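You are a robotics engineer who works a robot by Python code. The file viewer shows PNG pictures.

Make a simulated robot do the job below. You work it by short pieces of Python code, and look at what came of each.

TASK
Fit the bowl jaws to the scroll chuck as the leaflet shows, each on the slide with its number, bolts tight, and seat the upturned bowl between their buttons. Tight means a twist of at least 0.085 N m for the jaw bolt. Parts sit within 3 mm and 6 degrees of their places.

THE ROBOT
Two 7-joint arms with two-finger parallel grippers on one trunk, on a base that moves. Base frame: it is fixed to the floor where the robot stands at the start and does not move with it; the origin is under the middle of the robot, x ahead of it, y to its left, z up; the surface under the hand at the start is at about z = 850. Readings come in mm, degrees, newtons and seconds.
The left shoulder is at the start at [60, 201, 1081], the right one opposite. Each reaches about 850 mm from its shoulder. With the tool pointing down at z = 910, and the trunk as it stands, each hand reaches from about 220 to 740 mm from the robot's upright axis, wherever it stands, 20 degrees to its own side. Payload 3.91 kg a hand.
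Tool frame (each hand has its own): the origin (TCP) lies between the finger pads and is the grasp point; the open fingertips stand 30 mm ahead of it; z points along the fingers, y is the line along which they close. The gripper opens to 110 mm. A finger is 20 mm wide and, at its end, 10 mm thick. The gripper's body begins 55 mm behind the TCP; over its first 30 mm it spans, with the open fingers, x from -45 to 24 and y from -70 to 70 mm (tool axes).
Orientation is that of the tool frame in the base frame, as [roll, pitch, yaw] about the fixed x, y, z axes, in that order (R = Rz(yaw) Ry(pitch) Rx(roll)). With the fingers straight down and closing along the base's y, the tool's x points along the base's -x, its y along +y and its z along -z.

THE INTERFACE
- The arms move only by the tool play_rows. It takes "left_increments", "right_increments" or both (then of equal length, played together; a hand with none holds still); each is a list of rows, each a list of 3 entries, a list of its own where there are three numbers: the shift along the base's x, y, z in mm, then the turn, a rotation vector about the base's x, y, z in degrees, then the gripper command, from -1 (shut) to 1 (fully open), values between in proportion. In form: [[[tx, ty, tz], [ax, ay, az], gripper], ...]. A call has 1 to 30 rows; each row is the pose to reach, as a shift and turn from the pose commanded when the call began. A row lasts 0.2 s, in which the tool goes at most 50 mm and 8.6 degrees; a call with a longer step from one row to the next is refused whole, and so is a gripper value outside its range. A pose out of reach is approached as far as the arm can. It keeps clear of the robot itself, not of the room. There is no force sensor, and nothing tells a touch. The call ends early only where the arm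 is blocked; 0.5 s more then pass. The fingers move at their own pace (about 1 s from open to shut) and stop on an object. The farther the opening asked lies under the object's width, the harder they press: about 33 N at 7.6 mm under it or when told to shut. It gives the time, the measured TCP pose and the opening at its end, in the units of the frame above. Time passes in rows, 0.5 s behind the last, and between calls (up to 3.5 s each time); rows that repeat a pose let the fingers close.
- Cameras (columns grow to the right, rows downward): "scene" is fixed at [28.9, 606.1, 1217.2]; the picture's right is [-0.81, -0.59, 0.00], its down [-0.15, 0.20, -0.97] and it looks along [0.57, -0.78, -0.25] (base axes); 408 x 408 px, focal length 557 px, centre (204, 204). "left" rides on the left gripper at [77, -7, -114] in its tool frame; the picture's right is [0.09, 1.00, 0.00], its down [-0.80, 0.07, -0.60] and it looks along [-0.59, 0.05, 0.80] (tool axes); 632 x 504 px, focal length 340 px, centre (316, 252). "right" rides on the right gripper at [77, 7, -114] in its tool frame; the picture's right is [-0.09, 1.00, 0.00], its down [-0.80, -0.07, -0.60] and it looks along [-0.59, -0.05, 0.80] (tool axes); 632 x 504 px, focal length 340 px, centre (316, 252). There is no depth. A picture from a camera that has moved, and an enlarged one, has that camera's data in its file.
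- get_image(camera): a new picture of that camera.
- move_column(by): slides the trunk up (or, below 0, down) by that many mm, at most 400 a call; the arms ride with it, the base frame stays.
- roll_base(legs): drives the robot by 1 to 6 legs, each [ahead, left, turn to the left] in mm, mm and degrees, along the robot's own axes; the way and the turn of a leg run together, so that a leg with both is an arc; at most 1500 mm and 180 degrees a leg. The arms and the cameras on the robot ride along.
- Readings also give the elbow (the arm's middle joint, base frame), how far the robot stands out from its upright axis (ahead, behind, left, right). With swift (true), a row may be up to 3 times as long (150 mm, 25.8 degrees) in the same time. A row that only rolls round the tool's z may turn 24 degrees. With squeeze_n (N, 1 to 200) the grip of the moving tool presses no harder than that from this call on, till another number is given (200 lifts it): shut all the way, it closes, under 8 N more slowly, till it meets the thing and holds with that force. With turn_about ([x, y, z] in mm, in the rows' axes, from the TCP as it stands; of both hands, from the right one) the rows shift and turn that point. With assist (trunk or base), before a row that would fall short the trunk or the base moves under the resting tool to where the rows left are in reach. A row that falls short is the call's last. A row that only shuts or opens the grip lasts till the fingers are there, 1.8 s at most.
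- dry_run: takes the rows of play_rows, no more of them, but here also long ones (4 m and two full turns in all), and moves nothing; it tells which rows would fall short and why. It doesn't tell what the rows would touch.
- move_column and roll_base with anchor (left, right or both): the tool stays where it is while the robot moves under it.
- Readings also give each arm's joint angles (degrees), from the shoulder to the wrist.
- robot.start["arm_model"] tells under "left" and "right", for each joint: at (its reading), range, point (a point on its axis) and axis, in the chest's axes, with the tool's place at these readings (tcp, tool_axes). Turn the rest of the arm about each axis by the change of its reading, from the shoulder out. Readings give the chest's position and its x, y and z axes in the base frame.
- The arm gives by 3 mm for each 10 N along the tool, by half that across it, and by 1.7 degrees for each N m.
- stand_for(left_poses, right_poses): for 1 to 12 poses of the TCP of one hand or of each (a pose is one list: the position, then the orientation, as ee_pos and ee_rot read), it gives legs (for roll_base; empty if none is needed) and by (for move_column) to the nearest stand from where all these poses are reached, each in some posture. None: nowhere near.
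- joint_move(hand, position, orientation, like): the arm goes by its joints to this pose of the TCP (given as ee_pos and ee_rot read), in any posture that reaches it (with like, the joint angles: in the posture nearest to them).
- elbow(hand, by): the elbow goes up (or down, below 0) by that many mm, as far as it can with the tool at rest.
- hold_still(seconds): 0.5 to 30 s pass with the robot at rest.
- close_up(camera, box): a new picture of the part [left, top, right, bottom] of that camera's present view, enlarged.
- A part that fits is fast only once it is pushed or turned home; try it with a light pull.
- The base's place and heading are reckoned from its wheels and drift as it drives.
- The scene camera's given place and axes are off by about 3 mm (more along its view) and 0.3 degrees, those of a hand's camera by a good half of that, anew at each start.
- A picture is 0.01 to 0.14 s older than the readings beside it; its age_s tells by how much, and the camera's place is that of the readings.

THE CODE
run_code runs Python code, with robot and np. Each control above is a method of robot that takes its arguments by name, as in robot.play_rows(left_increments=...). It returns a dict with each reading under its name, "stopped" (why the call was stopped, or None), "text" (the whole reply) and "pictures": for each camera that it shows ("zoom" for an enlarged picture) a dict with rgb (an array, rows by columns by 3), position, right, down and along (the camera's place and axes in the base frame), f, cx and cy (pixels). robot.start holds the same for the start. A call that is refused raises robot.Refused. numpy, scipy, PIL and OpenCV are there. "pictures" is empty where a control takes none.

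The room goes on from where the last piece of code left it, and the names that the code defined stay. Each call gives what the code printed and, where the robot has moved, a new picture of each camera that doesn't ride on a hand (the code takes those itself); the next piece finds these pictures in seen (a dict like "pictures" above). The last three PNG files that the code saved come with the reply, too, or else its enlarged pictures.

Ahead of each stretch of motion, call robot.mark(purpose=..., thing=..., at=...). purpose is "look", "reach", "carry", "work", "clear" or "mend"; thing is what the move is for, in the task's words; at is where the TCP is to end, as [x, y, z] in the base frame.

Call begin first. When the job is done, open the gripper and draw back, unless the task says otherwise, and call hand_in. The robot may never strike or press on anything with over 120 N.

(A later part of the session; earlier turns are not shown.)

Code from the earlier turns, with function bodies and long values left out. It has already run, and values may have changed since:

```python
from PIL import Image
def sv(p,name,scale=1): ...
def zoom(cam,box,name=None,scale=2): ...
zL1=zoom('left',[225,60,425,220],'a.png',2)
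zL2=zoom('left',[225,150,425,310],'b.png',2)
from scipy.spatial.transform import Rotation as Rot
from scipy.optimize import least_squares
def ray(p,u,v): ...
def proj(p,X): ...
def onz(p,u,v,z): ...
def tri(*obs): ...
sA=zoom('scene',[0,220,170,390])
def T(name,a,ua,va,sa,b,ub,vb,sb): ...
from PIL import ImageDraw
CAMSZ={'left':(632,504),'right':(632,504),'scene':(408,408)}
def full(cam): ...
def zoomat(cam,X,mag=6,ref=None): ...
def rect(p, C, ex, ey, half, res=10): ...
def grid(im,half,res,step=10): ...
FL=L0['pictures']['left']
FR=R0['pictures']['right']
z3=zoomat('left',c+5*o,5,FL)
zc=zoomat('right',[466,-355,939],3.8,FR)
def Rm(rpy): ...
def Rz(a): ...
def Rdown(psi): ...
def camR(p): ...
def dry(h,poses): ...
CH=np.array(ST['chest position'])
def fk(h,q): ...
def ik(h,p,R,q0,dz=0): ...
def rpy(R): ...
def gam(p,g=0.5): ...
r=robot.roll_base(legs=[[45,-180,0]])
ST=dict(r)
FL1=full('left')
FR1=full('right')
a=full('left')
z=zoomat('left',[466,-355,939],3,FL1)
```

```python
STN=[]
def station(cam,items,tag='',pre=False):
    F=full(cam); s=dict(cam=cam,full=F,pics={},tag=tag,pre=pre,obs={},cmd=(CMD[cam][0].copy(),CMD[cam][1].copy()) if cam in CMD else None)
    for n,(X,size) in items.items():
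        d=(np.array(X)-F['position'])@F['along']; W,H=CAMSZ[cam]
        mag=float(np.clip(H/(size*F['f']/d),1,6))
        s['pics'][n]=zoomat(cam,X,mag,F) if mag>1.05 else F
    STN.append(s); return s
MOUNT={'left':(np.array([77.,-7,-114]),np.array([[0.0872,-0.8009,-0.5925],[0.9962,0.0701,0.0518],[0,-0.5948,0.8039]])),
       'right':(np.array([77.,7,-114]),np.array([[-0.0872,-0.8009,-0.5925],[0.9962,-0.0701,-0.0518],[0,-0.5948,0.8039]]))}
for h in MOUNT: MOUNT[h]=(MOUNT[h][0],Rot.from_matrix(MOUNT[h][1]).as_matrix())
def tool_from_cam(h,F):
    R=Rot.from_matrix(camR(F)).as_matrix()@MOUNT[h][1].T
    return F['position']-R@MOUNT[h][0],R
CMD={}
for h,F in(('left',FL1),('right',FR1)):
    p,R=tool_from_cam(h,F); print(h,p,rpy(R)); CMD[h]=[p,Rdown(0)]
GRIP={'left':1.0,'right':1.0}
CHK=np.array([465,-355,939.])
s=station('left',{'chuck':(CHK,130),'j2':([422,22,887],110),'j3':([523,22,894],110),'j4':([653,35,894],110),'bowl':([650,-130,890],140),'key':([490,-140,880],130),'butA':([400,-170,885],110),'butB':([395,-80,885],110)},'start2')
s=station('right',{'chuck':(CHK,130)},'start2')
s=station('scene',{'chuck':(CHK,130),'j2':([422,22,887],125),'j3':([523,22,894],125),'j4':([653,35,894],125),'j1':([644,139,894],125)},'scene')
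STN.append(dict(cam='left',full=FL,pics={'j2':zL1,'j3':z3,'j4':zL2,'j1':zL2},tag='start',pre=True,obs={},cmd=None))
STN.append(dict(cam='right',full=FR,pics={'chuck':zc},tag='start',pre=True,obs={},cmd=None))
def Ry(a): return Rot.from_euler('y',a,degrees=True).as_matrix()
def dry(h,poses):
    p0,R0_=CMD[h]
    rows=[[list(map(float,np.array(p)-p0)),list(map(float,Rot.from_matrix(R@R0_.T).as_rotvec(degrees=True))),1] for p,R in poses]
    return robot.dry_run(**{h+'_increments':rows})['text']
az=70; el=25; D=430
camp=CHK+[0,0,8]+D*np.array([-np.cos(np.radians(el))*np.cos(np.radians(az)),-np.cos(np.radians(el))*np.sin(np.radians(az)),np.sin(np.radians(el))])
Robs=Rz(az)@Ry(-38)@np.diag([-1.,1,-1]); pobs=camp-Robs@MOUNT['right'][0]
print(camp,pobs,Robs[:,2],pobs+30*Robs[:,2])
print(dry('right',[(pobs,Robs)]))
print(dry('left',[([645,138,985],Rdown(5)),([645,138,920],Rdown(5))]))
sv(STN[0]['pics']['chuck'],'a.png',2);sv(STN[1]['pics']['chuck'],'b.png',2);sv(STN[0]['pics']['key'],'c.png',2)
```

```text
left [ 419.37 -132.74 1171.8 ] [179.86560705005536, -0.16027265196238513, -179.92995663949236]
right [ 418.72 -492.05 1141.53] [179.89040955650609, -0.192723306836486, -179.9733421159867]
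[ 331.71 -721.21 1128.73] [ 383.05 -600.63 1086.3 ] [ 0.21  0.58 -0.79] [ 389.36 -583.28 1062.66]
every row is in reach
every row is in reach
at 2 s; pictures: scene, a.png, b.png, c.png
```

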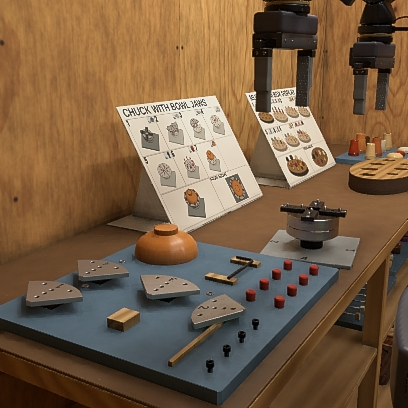

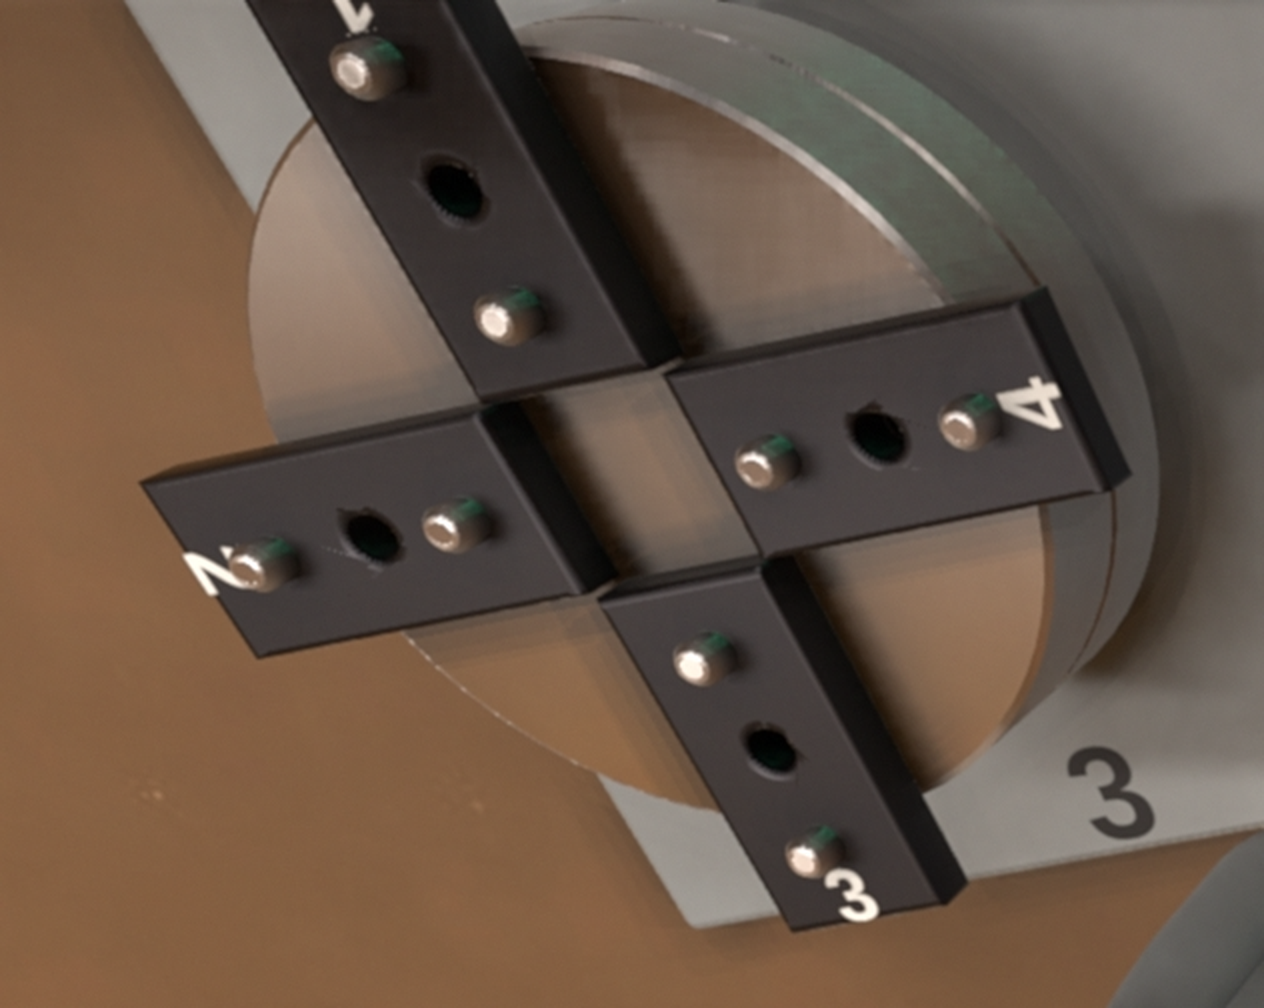

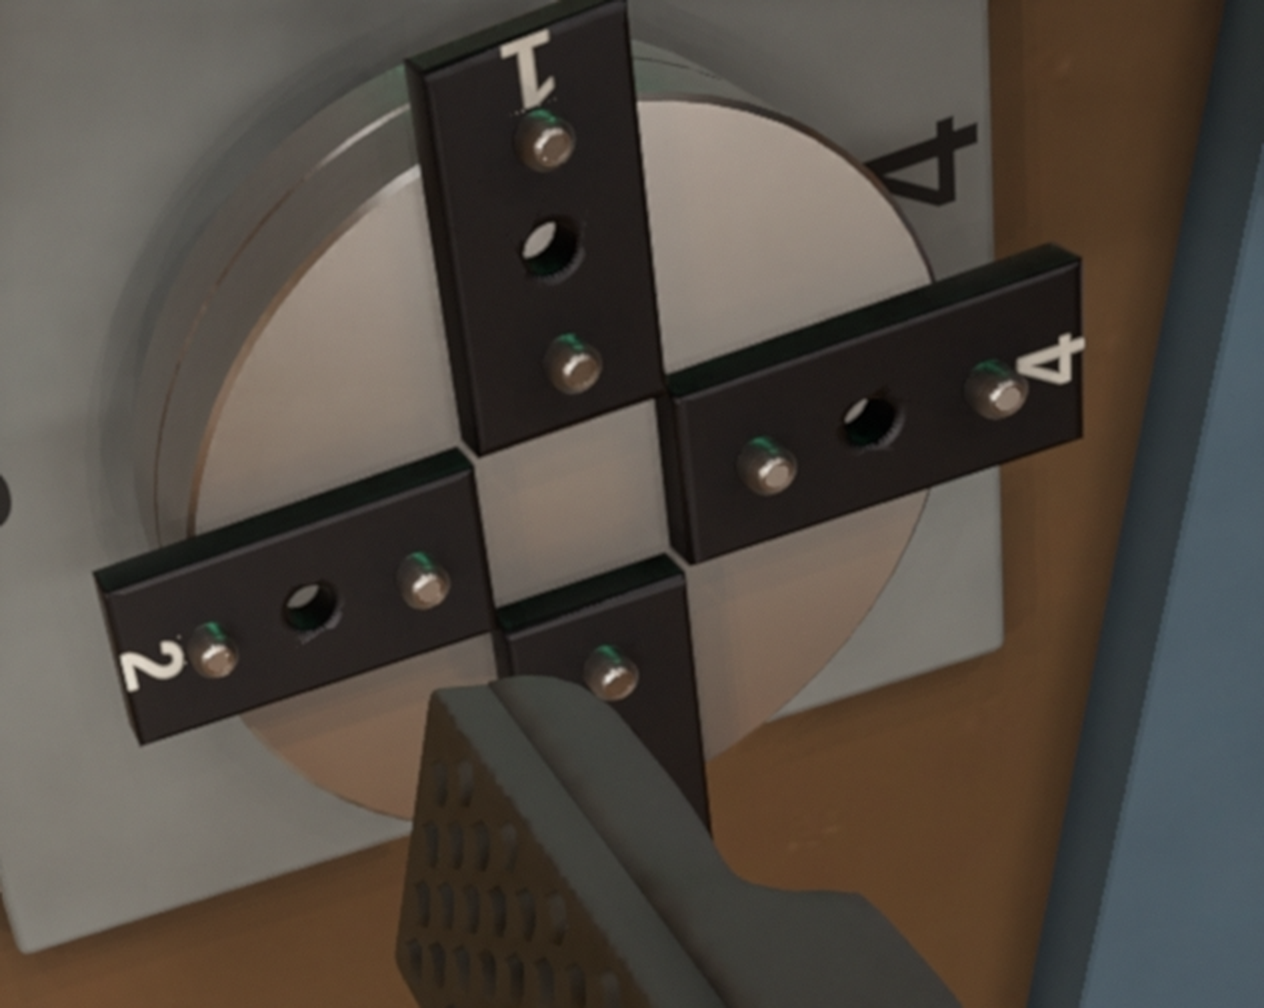

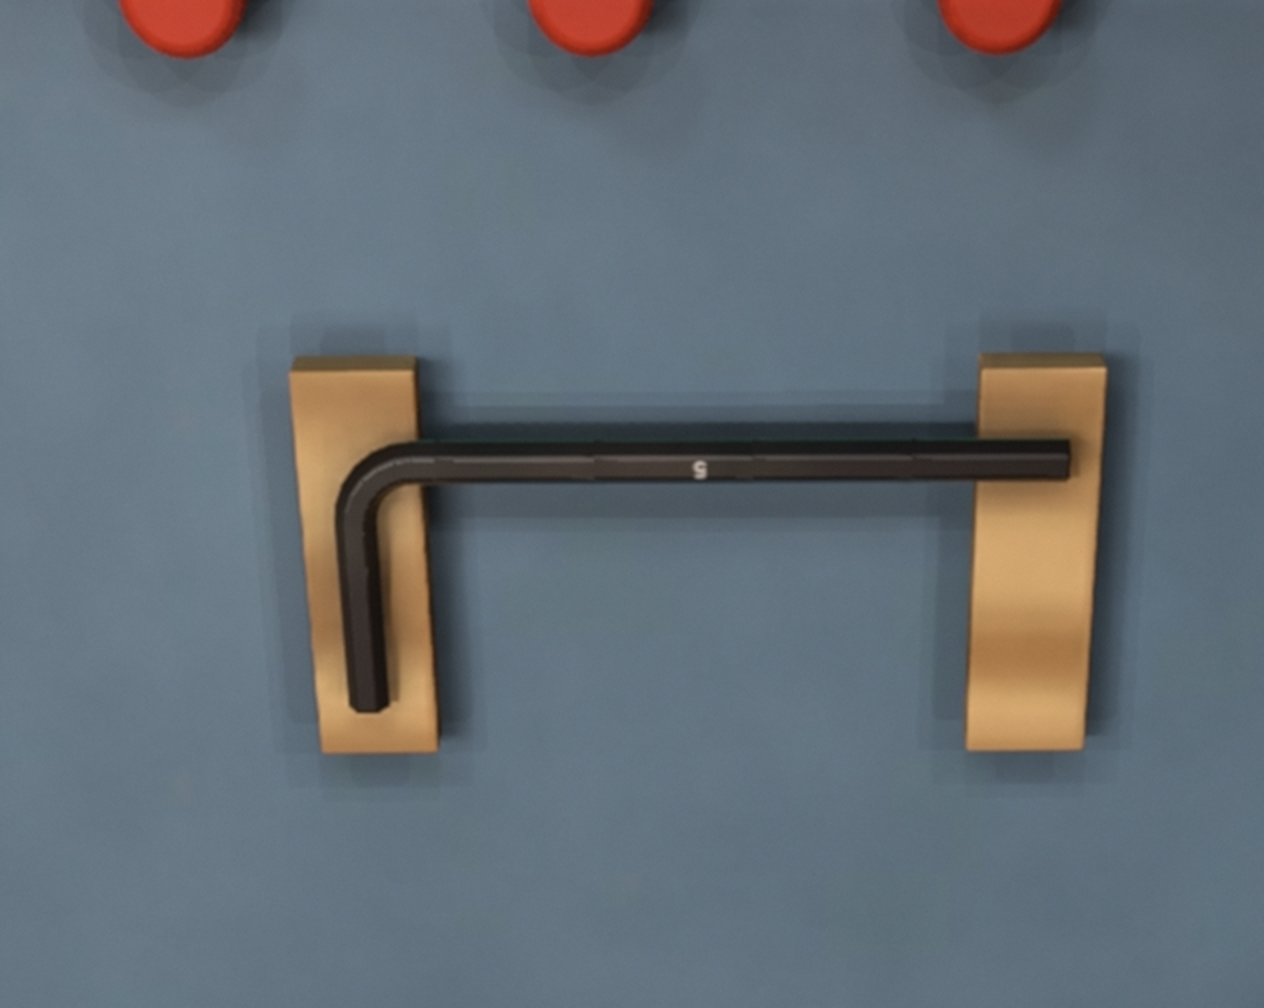

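```python
from scipy.spatial.transform import Slerp
from scipy.ndimage import gaussian_filter1d
def gv(mm): return float(np.clip(mm/55.-1,-1,1))
def plan(h,wps,v=42,w=7.8,n=None,blend=0.0,ease=True):
    # wps: list of (pos,R,grip or None[,speed]); returns absolute rows
    P=[CMD[h][0]]+[np.array(x[0],float) for x in wps]; Rs=[CMD[h][1]]+[x[1] for x in wps]
    G=[GRIP[h]]
    for x in wps: G.append(G[-1] if len(x)<3 or x[2] is None else x[2])
    dur=[]
    for i,x in enumerate(wps):
        vi=x[3] if len(x)>3 else v
        dur.append(max(np.linalg.norm(P[i+1]-P[i])/vi,np.degrees(Rot.from_matrix(Rs[i+1]@Rs[i].T).magnitude())/w,0.05))
    t=np.r_[0,np.cumsum(dur)];Tt=t[-1]
    # ease: speed ramps over about one row at each end
    e=min(1.5,Tt) if ease else 0
    N=n or max(1,int(np.ceil(Tt+e-1e-6)))
    tau=np.linspace(0,Tt+e,2001)
    sp=np.minimum(1,np.minimum(tau,Tt+e-tau)/e) if e else np.ones_like(tau)
    s=np.cumsum(sp)-sp[0];s=s/s[-1]*Tt
    ts=np.clip(np.interp(np.arange(1,N+1)/N*(Tt+e),tau,s),0,Tt)
    sl=Slerp(t,Rot.from_matrix(np.array(Rs)));P=np.array(P)
    def pos(x): return np.array([np.interp(x,t,P[:,k]) for k in range(3)])
    out=[]
    for x in ts:
        b=min(blend,x,Tt-x)
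        p=np.mean([pos(y) for y in np.linspace(x-b,x+b,9)],0)
        g=G[-1] if x>=Tt else float(np.interp(x,t,G))
        out.append((p,sl(x).as_matrix(),g))
    return out
LOG=[]
def play(rows,**kw):
    # rows: dict hand -> absolute rows
    global ST
    n=len(next(iter(rows.values())))
    for k0 in range(0,n,30):
        args={}
        for h,rs in rows.items():
            p0,R0_=CMD[h]
            args[h+'_increments']=[[[float(a) for a in p-p0],[float(a) for a in Rot.from_matrix(R@R0_.T).as_rotvec(degrees=True)],float(g)] for p,R,g in rs[k0:k0+30]]
        r=robot.play_rows(**args,**kw); ST=dict(r)
        for h,rs in rows.items():
            p,R,g=rs[k0:k0+30][-1]; CMD[h]=[np.array(p),R]; GRIP[h]=g
        LOG.append((r['time'],{h:(CMD[h][0].copy(),CMD[h][1].copy()) for h in CMD},{k:v for k,v in r.items() if k not in('pictures','text')}))
        extra=[k for k in r if k not in robot.start]
        if r['stopped'] or extra:
            print('!!',r['stopped'],{k:r[k] for k in extra})
            if r['stopped']: print(r['text']); raise RuntimeError('stopped')
    return r
def rep(h='left'):
    F=full(h);p,R=tool_from_cam(h,F)
    print(h,'t',ST['time'],'cmd',CMD[h][0],'cam-tcp',p-CMD[h][0],'rot',Rot.from_matrix(R@CMD[h][1].T).as_rotvec(degrees=True),'read',np.array(ST[h+'_ee_pos'])-CMD[h][0],'gap',ST[h+'_finger_gap'],'q',ST[h+'_joint angles'],'trunk',ST['trunk travel left (down, up)'])
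def go(wps,h='left',v=42,blend=0.0,ease=True,**kw):
    r=play({h:plan(h,wps,v=v,blend=blend,ease=ease)},**kw); rep(h); return r
robot.mark(purpose='reach',thing='bowl jaw 1',at=[642.5,137,969])
a=plan('left',[([642.5,137,1010],Rdown(5),gv(86)),([642.5,137,969],Rdown(5),gv(86),25)],blend=1)
b=plan('right',[(pobs,Robs,1)]); n=max(len(a),len(b))
a=plan('left',[([642.5,137,1010],Rdown(5),gv(86)),([642.5,137,969],Rdown(5),gv(86),25)],blend=1,n=n); b=plan('right',[(pobs,Robs,1)],n=n)
r=play({'left':a,'right':b});print(r['text']);rep('left');rep('right')
s=station('left',{'j1':([642.5,140,894],125),'j4':([653,35,894],130)},'hover j1'); s2=station('right',{'chuck':(CHK,110)},'obs')
sv(s['full'],'a.png',2);sv(s['pics']['j1'],'b.png',2);sv(s2['pics']['chuck'],'c.png',2)
```

```text
!! None {"left joints allow a turn about the tool's z of": [190.0, -200.0], "right joints allow a turn about the tool's z of": [300.0, -50.0]}
time: 6.3
left_ee_pos: [642.3, 138.4, 969.6]
left_ee_rot: [180.0, -0.2, -175.1]
left_finger_gap: 85.9
left_joint angles: [1.2, 47.3, -14.1, 62.4, -10.1, 67.7, -2.2]
left_elbow: [356.3, 103.0, 1292.1]
right_ee_pos: [380.5, -597.5, 1086.3]
right_ee_rot: [-179.9, 38.0, -110.2]
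right_finger_gap: 110.0
right_joint angles: [35.0, 6.6, -14.7, 95.4, 21.6, 82.8, -125.4]
right_elbow: [137.4, -517.9, 1387.0]
left joints allow a turn about the tool's z of: [190.0, -200.0]
right joints allow a turn about the tool's z of: [300.0, -50.0]
trunk travel left (down, up): [-525.0, 65.0]
robot x, y, heading: [46.1, -178.6, -0.0]
stands out: [643.0, 287.0, 378.0, 599.0]
chest position: [48.0, -182.4, 1080.6]
chest axes: [[1.0, 0.0016, -0.0018], [-0.0016, 1.0, 0.0004], [0.0018, -0.0004, 1.0]]
left t 6.3 cmd [642.5 137.  969. ] cam-tcp [-2.04  2.16  1.62] rot [ 0.07  0.07 -0.04] read [-0.2  1.4  0.6] gap 85.9 q [1.2, 47.3, -14.1, 62.4, -10.1, 67.7, -2.2] trunk [-525.0, 65.0]
right t 6.3 cmd [ 383.05 -600.63 1086.3 ] cam-tcp [-0.59  1.12 -0.2 ] rot [-0.27 -0.11 -0.21] read [-2.55  3.13  0.  ] gap 110.0 q [35.0, 6.6, -14.7, 95.4, 21.6, 82.8, -125.4] trunk [-525.0, 65.0]
at 6 s; pictures: scene, a.png, b.png, c.png
```

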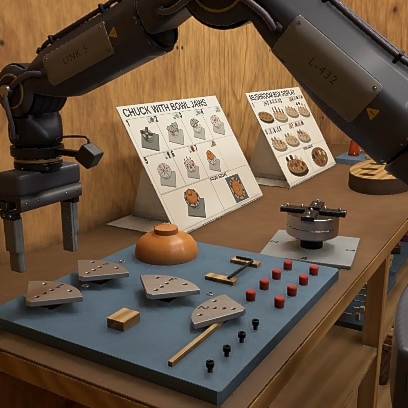

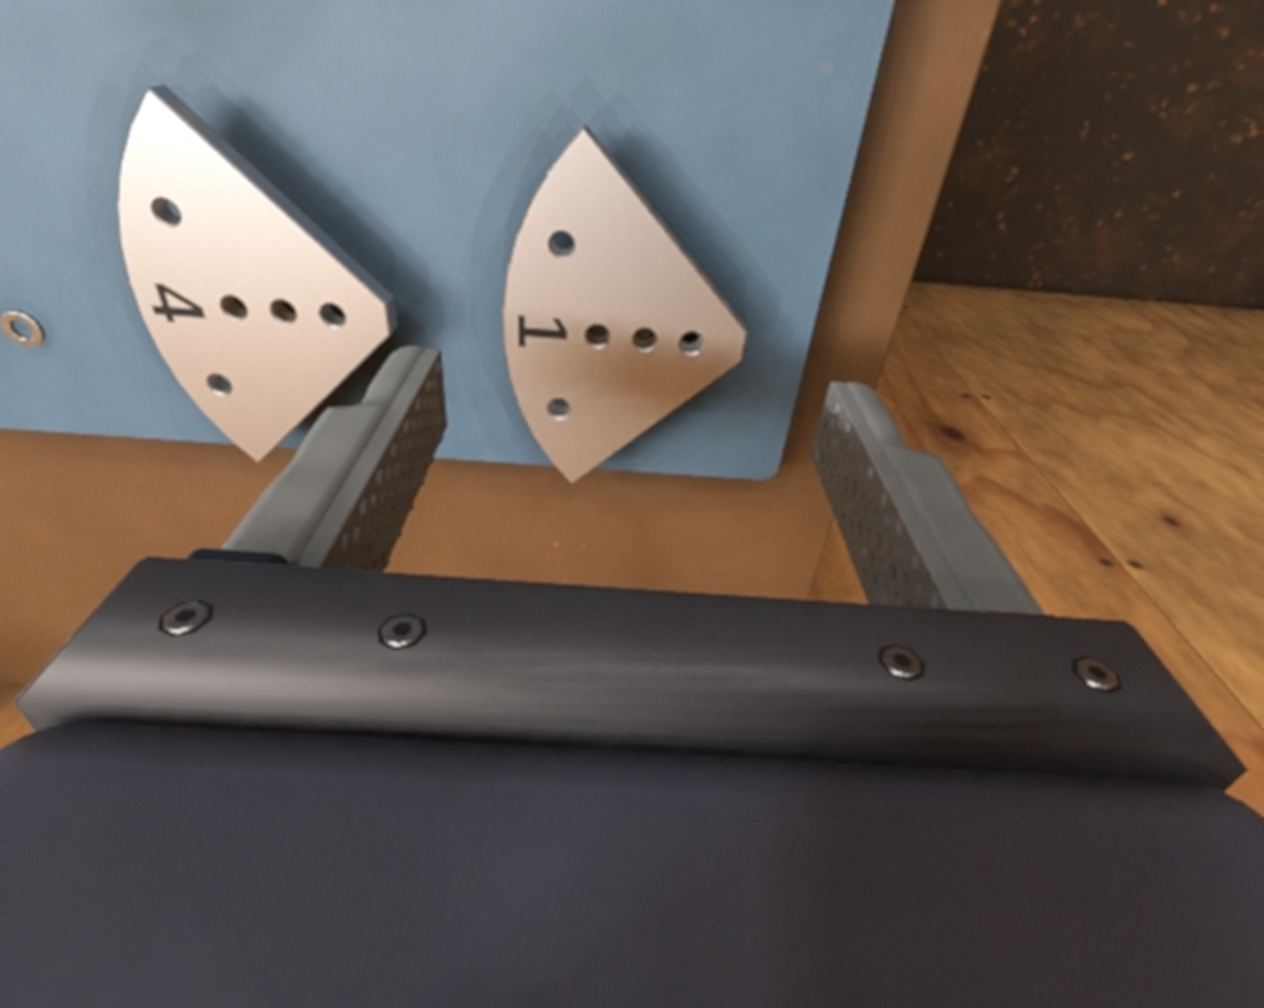

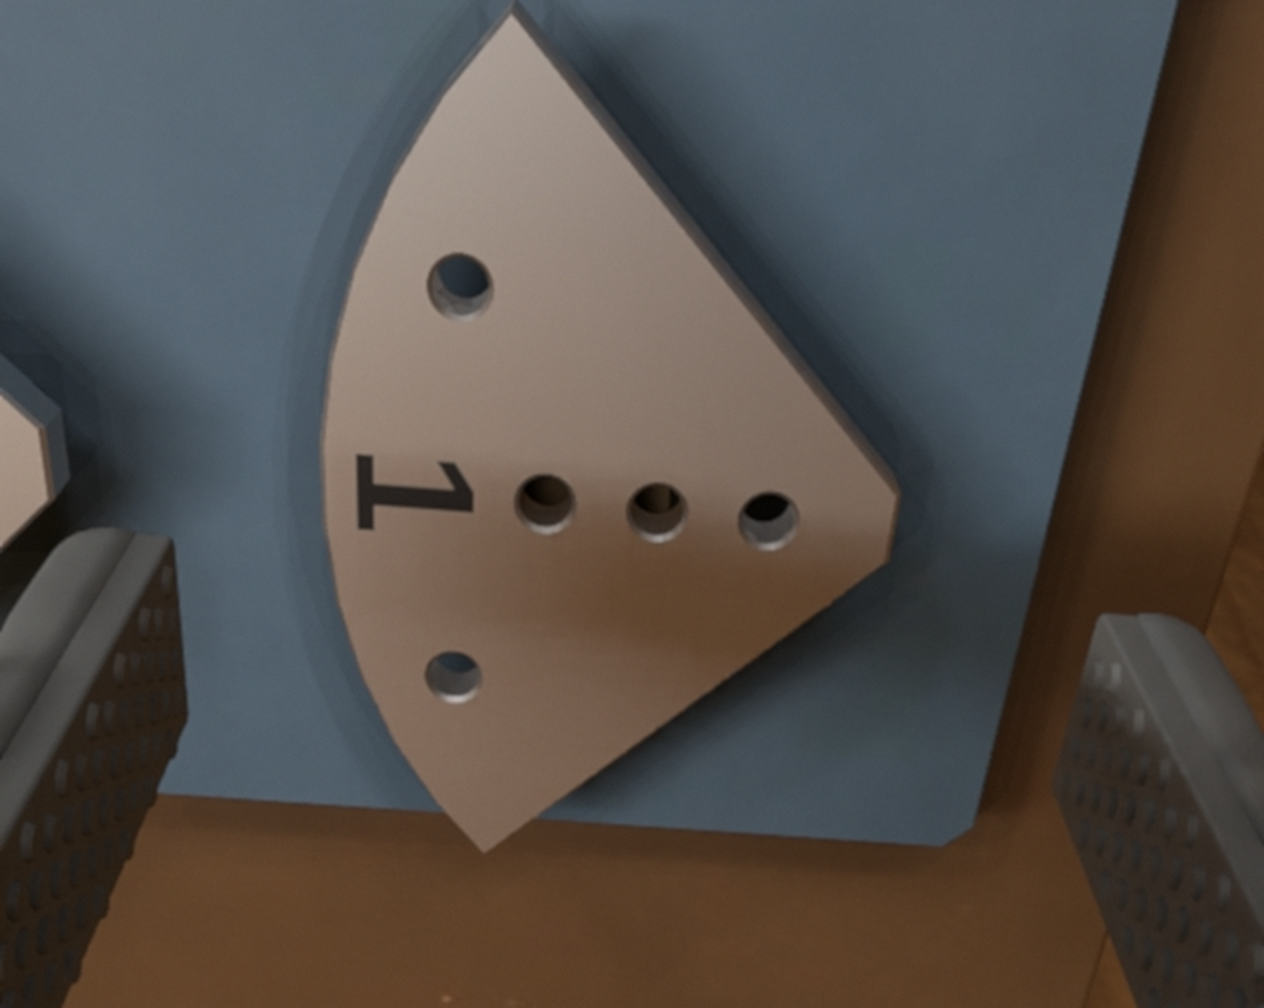

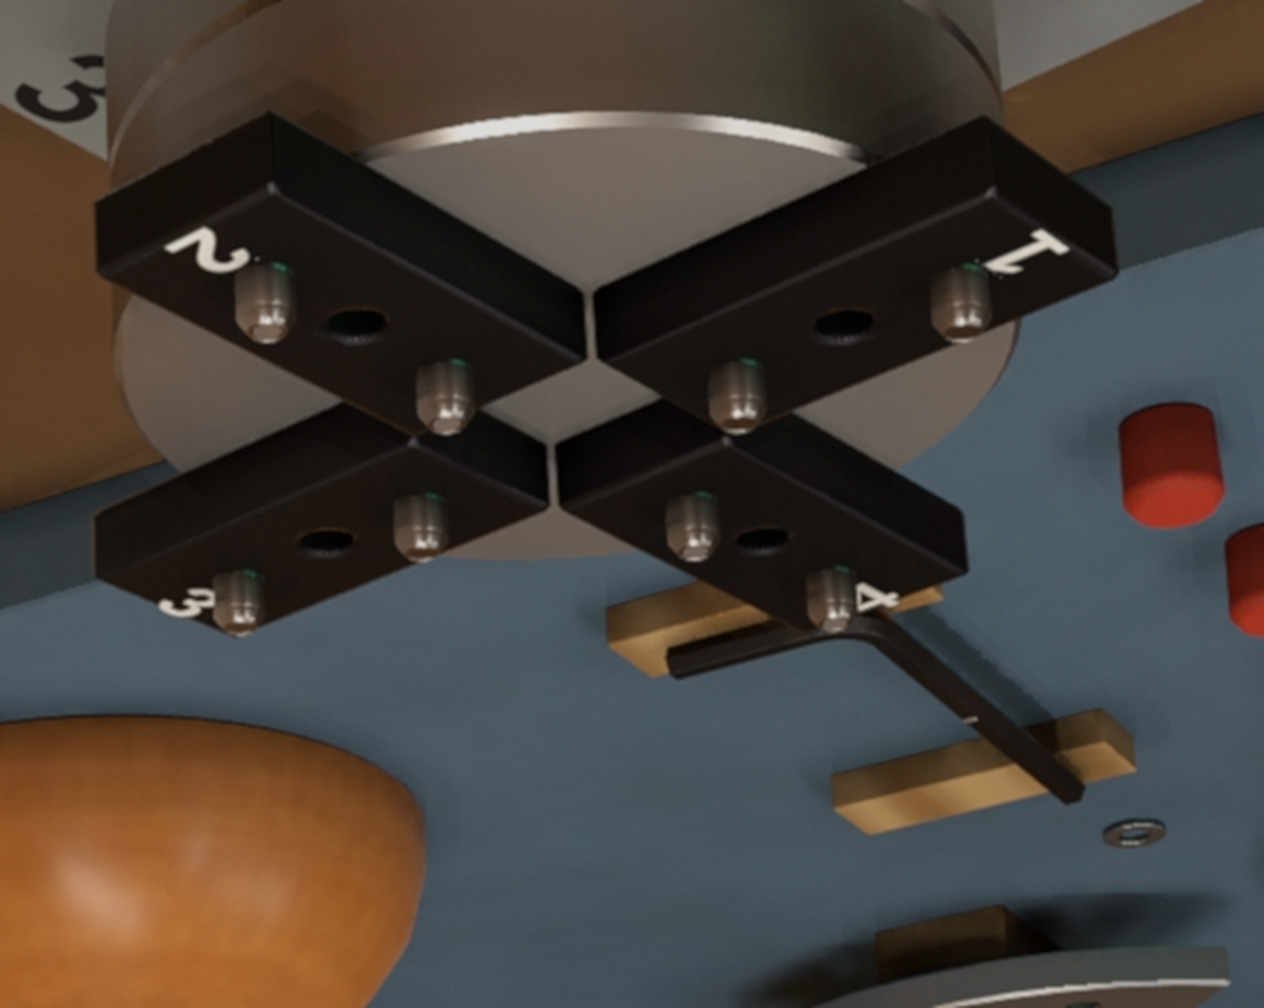

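```python
from scipy.ndimage import map_coordinates, gaussian_filter
DN=['p','rh','bx','by','tip','e','R','c','sw','r0','r1','hs','hp','rt','rp','th']
D0=np.array([14,3.8,24.9,25.15,29.7,33.7,41.3,35.4,11.3,12.3,60.3,9,6,1.5,2.9,8.])
DS=np.array([.1,.2,.3,.3,.4,.4,.4,.4,.4,.5,.5,1,.7,.3,.2,.7])
DIM=D0.copy()
def dd(d): return dict(zip(DN,d))
def circ(c,r,n=24):
    a=np.arange(n)*2*np.pi/n
    return np.c_[c[0]+r*np.cos(a),c[1]+r*np.sin(a),np.full(n,c[2])],np.c_[-np.sin(a),np.cos(a),np.zeros(n)]
def seg(a,b,n):
    a=np.array(a,float);b=np.array(b,float);s=np.linspace(0.08,0.92,n)[:,None]
    return a+(b-a)*s,np.tile((b-a)/np.linalg.norm(b-a),(n,1))
def m_jaw(d,eye):
    d=dd(d);out=[]
    for c in [(-d['p'],0),(0,0),(d['p'],0),(d['bx'],d['by']),(d['bx'],-d['by'])]: out.append(circ((*c,0),d['rh']))
    z=-0.2
    out.append(seg((-d['tip'],d['e']-d['tip'],z),(-d['tip'],d['tip']-d['e'],z),5))
    for s in(1,-1): out.append(seg((-d['tip'],s*(d['e']-d['tip']),z),(20,s*(d['e']+20),z),24))
    a=np.radians(np.linspace(-42,42,40));R=d['R']+35.4-0.07
    out.append((np.c_[-35.4+R*np.cos(a),R*np.sin(a),np.full(40,z)],np.c_[-np.sin(a),np.cos(a),0*a]))
    return np.vstack([o[0] for o in out]),np.vstack([o[1] for o in out])
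def m_chuck(d,eye):
    # x axis = slide 3, then 4, 1, 2 ; z=0 slide top
    d=dd(d);out=[]
    for k in range(4):
        Q=Rz(90*k);e=Q.T@eye;o=[]
        for s in(1,-1):
            z=-d['hs'] if s*e[1]>11.3 else -0.3
            o.append(seg((d['r0'],s*d['sw'],z),(d['r1'] if z>-1 else d['r1'],s*d['sw'],z),14))
        z=-d['hs'] if e[0]>60.3 else -0.3
        o.append(seg((d['r1'],-d['sw'],z),(d['r1'],d['sw'],z),8))
        z=-d['hs'] if e[0]<12.3 else -0.3
        o.append(seg((d['r0'],-d['sw'],z),(d['r0'],d['sw'],z),6))
        for s in(1,-1):
            c=np.array([d['c']+s*d['p'],0,d['hp']]);o.append(circ(c,d['rt'],10))
            v=e-np.array([35.4+14*s,0,3]);
            if np.hypot(v[0],v[1])>0.8*v[2]:
                n=np.array([-v[1],v[0],0]);n/=np.linalg.norm(n)
                for t in(1,-1): o.append(seg([c[0],0,0.7]+t*d['rp']*n,[c[0],0,3.2]+t*d['rp']*n,3))
        out+=[(a@Q.T,b@Q.T) for a,b in o]
    return np.vstack([o[0] for o in out]),np.vstack([o[1] for o in out])
MOD={'j':m_jaw,'c':m_chuck}
def P6(x): return Rot.from_rotvec(x[3:6],degrees=True).as_matrix(),np.array(x[:3],float)
def prep(p):
    if 'g' not in p:
        p['g']=gaussian_filter(np.sqrt(np.asarray(p['rgb']).astype('float32')+4),(0.7,0.7,0))
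    return p['g']
def search(p,X,Tn,rng_mm,thr=0.06):
    g=prep(p);uv=proj(p,X);t=proj(p,X+0.05*Tn)-uv;t/=np.linalg.norm(t,axis=1)[:,None]+1e-9;n=np.c_[-t[:,1],t[:,0]]
    dep=(X-p['position'])@p['along'];sc=p['f']/dep
    K=max(2.5,rng_mm*np.median(sc));s=np.arange(-K-1,K+1.01,0.25)
    prof=0
    for tt in(-1.2,0,1.2):
        q=uv[:,None]+n[:,None]*s[None,:,None]+t[:,None]*tt-0.5
        prof=prof+np.stack([map_coordinates(g[...,c],[q[...,1],q[...,0]],order=1,mode='nearest') for c in range(3)],-1)/3
    gr=np.linalg.norm(prof[:,4:]-prof[:,:-4],axis=-1)/np.sqrt(3);ss=s[2:-2]
    w=gr*np.exp(-0.5*(ss/(0.8*K))**2)
    i=np.clip(w.argmax(1),1,len(ss)-2);ar=np.arange(len(i))
    # climb to the true local peak
    for _ in range(6):
        i=np.clip(i+np.where(gr[ar,i+1]>gr[ar,i],1,np.where(gr[ar,i-1]>gr[ar,i],-1,0)),1,len(ss)-2)
    a,b,c=gr[ar,i-1],gr[ar,i],gr[ar,i+1];off=np.clip(0.5*(a-c)/(a-2*b+c-1e-9),-1,1)
    H,W=g.shape[:2]
    ok=(b>thr)&(i>1)&(i<len(ss)-2)&(uv[:,0]>4)&(uv[:,0]<W-4)&(uv[:,1]>4)&(uv[:,1]<H-4)&(dep>0)
    return uv+n*(ss[i]+0.25*off)[:,None],n,sc,ok,b
def fitpose(p,model,R,t,rngs=(3,2,1.2,0.7,0.5),dof=(0,1,2,3,4,5),prior=(30,30,30,3,3,30),mask=None,dims=None):
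    dims=DIM if dims is None else dims
    R0_,t0=R.copy(),np.array(t,float);x=np.zeros(6);dof=list(dof);pr=np.array(prior,float)
    for rg in rngs:
        eye=R.T@(p['position']-t);X,Tn=model(dims,eye)
        m,n,sc,ok,b=search(p,X@R.T+t,Tn@R.T,rg)
        if mask is not None: ok&=mask(X,X@R.T+t)
        def f(y):
            xx=np.zeros(6);xx[dof]=y;Rr,tt=P6(xx)
            r=((proj(p,X[ok]@(Rr@R0_).T+t0+tt)-m[ok])*n[ok]).sum(1)/sc[ok]
            return np.r_[r,0.3*y/pr[dof]]
        s=least_squares(f,x[dof],loss='cauchy',f_scale=rg/4);x[dof]=s.x
        Rr,tt=P6(x);R=Rr@R0_;t=t0+tt
    r=s.fun[:ok.sum()];good=np.where(ok)[0][np.abs(r)<0.35]
    return R,t,dict(eye=eye,idx=good,m=m[good],n=n[good],sc=sc[good],rms=float(np.sqrt(np.mean(r[np.abs(r)<0.35]**2))),N=len(good),tot=len(X))
def overlay(p,Xs,scale=2,col=(0,255,0),flip=False,im=None):
    im=im or Image.fromarray(np.asarray(p['rgb']).astype('uint8')).resize((int(p['rgb'].shape[1]*scale),int(p['rgb'].shape[0]*scale)),Image.LANCZOS)
    d=ImageDraw.Draw(im)
    for u,v in proj(p,Xs)*scale: d.ellipse([u-1,v-1,u+1,v+1],fill=col)
    return im.rotate(180) if flip else im
def coarse(p,model,R,t,rng=7):
    # shift the model in the picture to the best edge score
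    g=prep(p);eye=R.T@(p['position']-t);X,Tn=model(DIM,eye);X=X@R.T+t;uv=proj(p,X);tt=proj(p,X+0.05*Tn@R.T)-uv;tt/=np.linalg.norm(tt,axis=1)[:,None];n=np.c_[-tt[:,1],tt[:,0]]
    dep=(t-p['position'])@p['along'];sc=p['f']/dep
    gs=gaussian_filter(g.mean(-1),0.35*sc);gy,gx=np.gradient(gs);best=(-1,0,0)
    st=max(1,0.3*sc);H,W=gs.shape
    for du in np.arange(-rng*sc,rng*sc,st):
        dv=np.arange(-rng*sc,rng*sc,st)
        U=np.clip((uv[:,0]+du).astype(int),0,W-1)[None];V=np.clip((uv[:,1][None]+dv[:,None]).astype(int),0,H-1)
        s=np.minimum(np.abs(gx[V,U]*n[:,0]+gy[V,U]*n[:,1])*sc,2.0).sum(1);k=s.argmax()
        if s[k]>best[0]:best=(s[k],du,dv[k])
    return t+(p['right']*best[1]+p['down']*best[2])/sc
OBJ={'chuck':[Rz(15.1),np.array([465,-355,939.])],'j1':[Rz(-85),np.array([642,143,894.])],'j3':[Rz(-85),np.array([522,27,894.])],'j4':[Rz(-85),np.array([651.5,39,894.])],'j2':[Rz(12.4)@Ry(9.3),np.array([416,21.5,887.4])]}
def measure(s,name,key=None,R=None,t=None,rng=7,mask=None,quiet=False):
    p=s['pics'][name];model=MOD[name[0]];key=key or name
    if R is None: R,t=OBJ[key]
    if rng: t=coarse(p,model,R,t,rng)
    R,t,o=fitpose(p,model,R,t,rngs=(1.5,1,0.7,0.5),mask=mask);o.update(pic=p,model=model,R=R,t=t)
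    s['obs'][key]=o
    if not quiet: print(s['cam'],s['tag'],key,t,np.round(rpy(R),2),o['N'],o['tot'],round(o['rms'],3))
    return o
ims=[]
for s in STN:
    for n in s['pics']:
        if n in OBJ:
            o=measure(s,n);X=o['model'](DIM,o['eye'])[0]@o['R'].T+o['t']
            ims.append(overlay(o['pic'],X,1).resize((504,402)))
def sheet(ims,name,cols=3):
    w,h=ims[0].size;S=Image.new('RGB',(w*cols,h*((len(ims)+cols-1)//cols)))
    for i,im in enumerate(ims):S.paste(im,((i%cols)*w,(i//cols)*h))
    S.save(name)
sheet(ims[:9],'a.png');sheet(ims[9:],'b.png')
```

```text
left start2 chuck [ 462.63 -353.67  942.46] [-0.04  0.2  15.33] 170 254 0.127
left start2 j2 [416.59  17.93 892.33] [ 1.06 10.21 11.85] 185 213 0.126
left start2 j3 [523.45  25.18 894.86] [  0.21   2.01 -84.41] 137 213 0.152
left start2 j4 [650.47  36.15 897.16] [ -0.27   0.96 -84.17] 169 213 0.148
right start2 chuck [ 466.31 -361.02  940.09] [-0.1  -0.06 15.33] 173 248 0.127
scene scene chuck [ 458.99 -334.24  945.77] [ 0.06 -0.08 15.66] 221 296 0.138
scene scene j2 [419.02  24.53 888.66] [ 0.81  8.81 12.36] 155 213 0.069
scene scene j3 [523.26  31.64 896.69] [  0.5   -0.61 -84.43] 149 213 0.138
scene scene j4 [651.67  43.99 896.92] [  0.45  -0.66 -84.5 ] 153 213 0.14
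scene scene j1 [639.98 149.   897.86] [  0.38  -0.03 -84.88] 159 213 0.136
left start j2 [415.21  21.2  888.86] [ 1.32  9.78 12.1 ] 174 213 0.124
left start j3 [521.52  26.8  894.59] [ -0.38   0.26 -84.66] 177 213 0.112
left start j4 [649.92  38.87 895.05] [  0.62   0.28 -84.17] 108 213 0.145
left start j1 [639.11 142.24 896.51] [  0.68   0.34 -84.16] 107 213 0.158
right start chuck [ 463.38 -355.13  940.89] [-0.09  0.58 15.06] 194 248 0.144
left hover j1 j1 [642.74 143.15 894.73] [ -0.22   0.66 -84.52] 197 213 0.117
left hover j1 j4 [652.51  39.18 894.44] [ -0.15   0.5  -84.58] 189 213 0.121
right obs chuck [ 468.03 -363.05  935.12] [-0.22  0.02 15.3 ] 240 296 0.146
at 6 s; pictures: a.png, b.png
```

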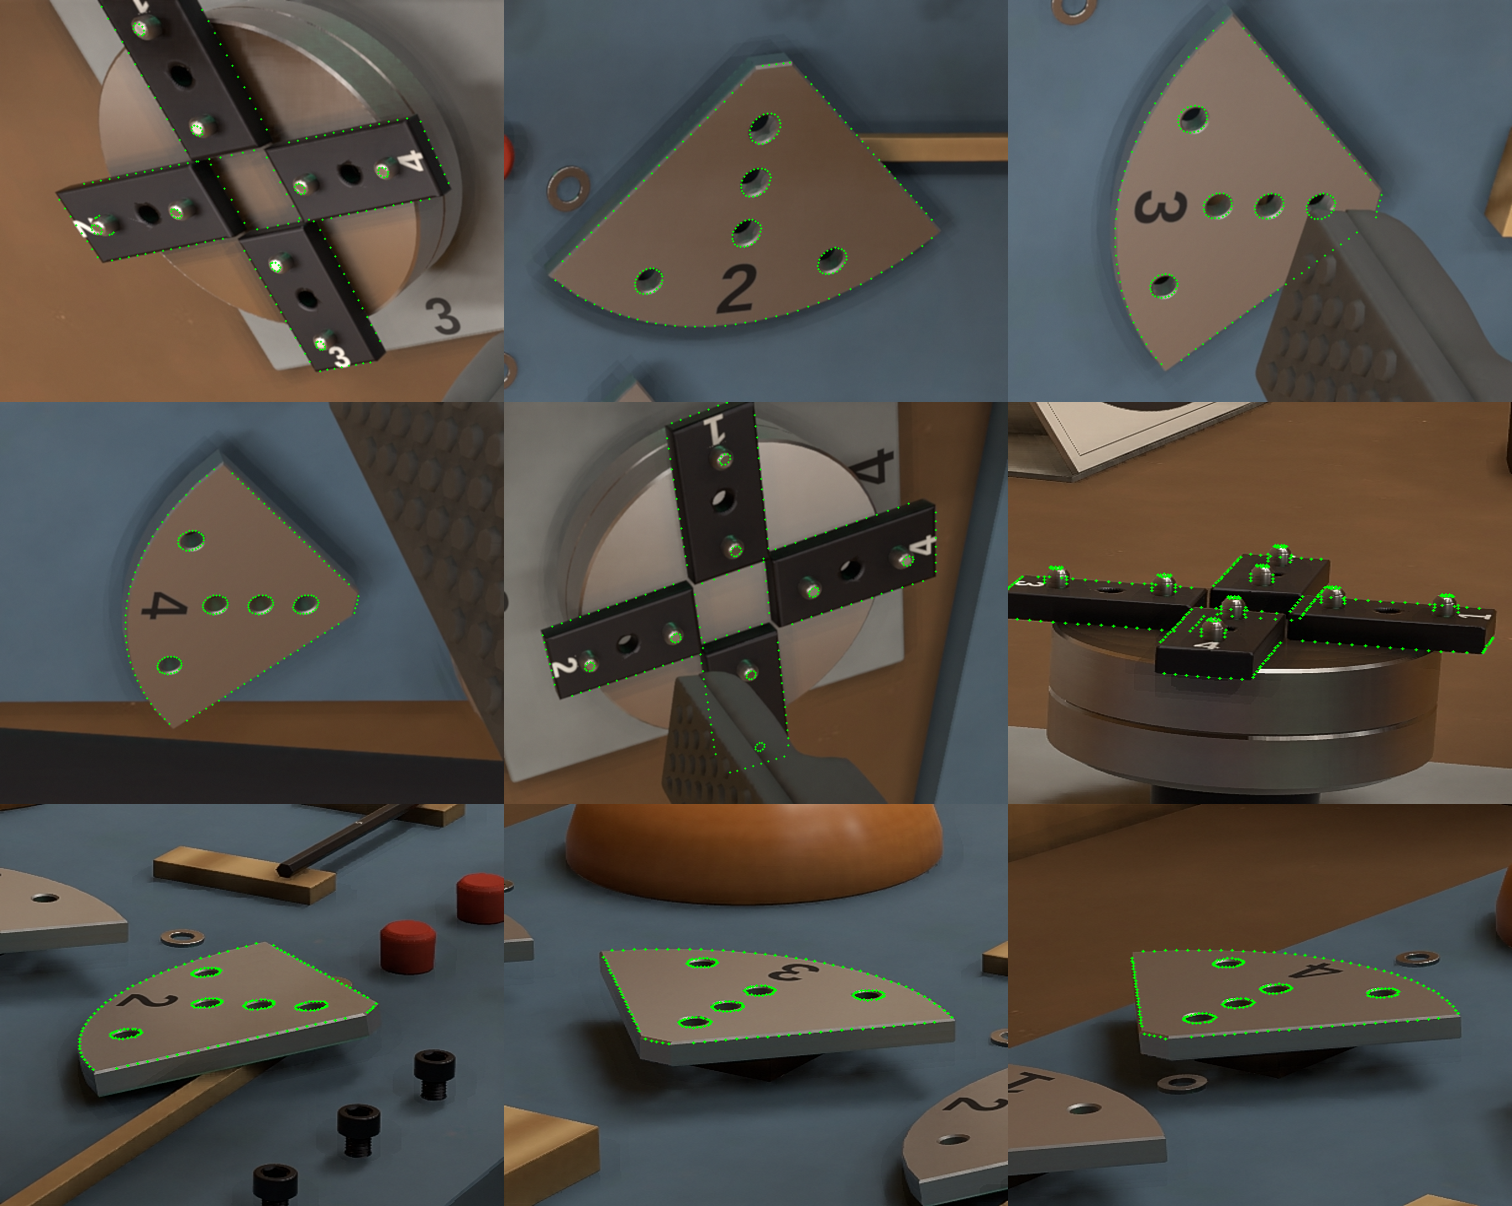

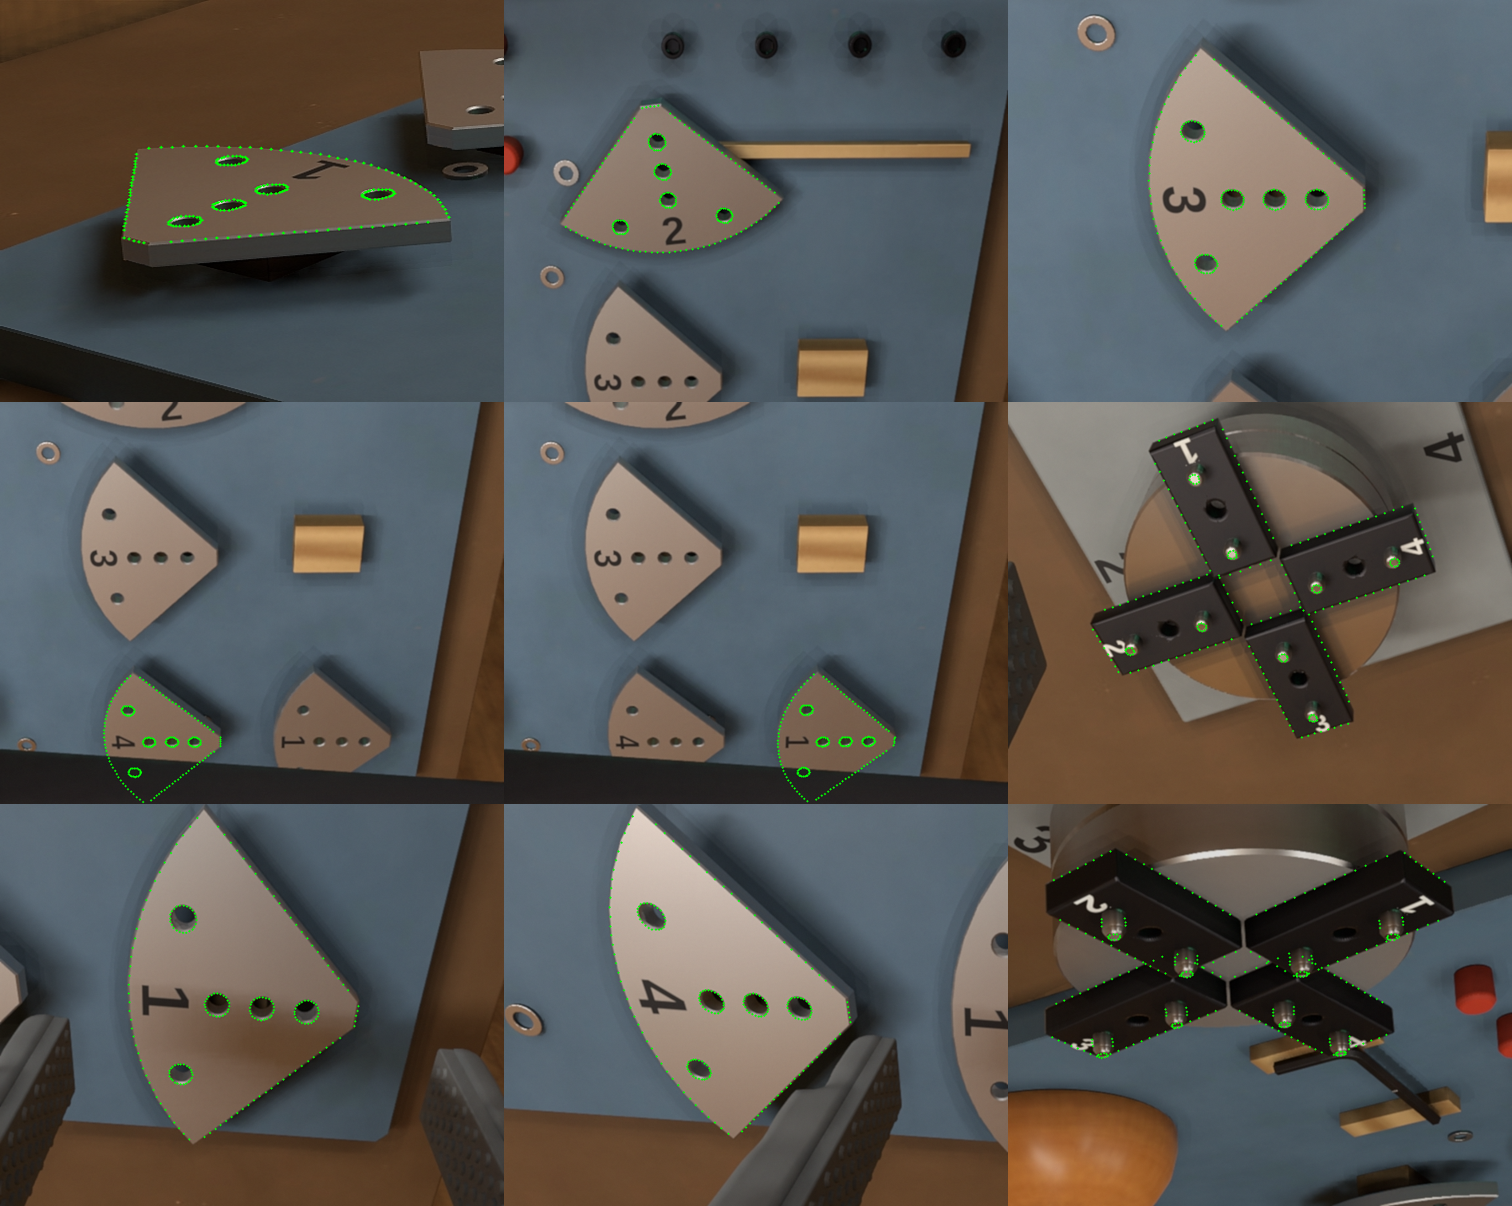

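```python
def m_fing(gap,hw=10.,zt=30.,z0=0):
    out=[]
    for s in(1,-1):
        y=s*gap/2
        out+= [seg((-hw+1,y,zt),(hw-1,y,zt),12),seg((hw,y,z0),(hw,y,zt-1),14),seg((-hw,y,z0),(-hw,y,zt-1),14)]
    return np.vstack([o[0] for o in out]),np.vstack([o[1] for o in out])
F=STN[5]['full'];pt,Rt=tool_from_cam('left',F)
fz=[zoomat('left',pt+Rt@[0,s*43,20],5,F) for s in(-1,1)]
X=m_fing(85.9)[0]@Rt.T+pt
overlay(fz[0],X).save('a.png');overlay(fz[1],X).save('b.png')
p0,R0_=tool_from_cam('left',FL1);overlay(FL1,m_fing(110.2)[0]@R0_.T+p0,2).save('c.png')
```

```text
at 6 s; pictures: a.png, b.png, c.png
```

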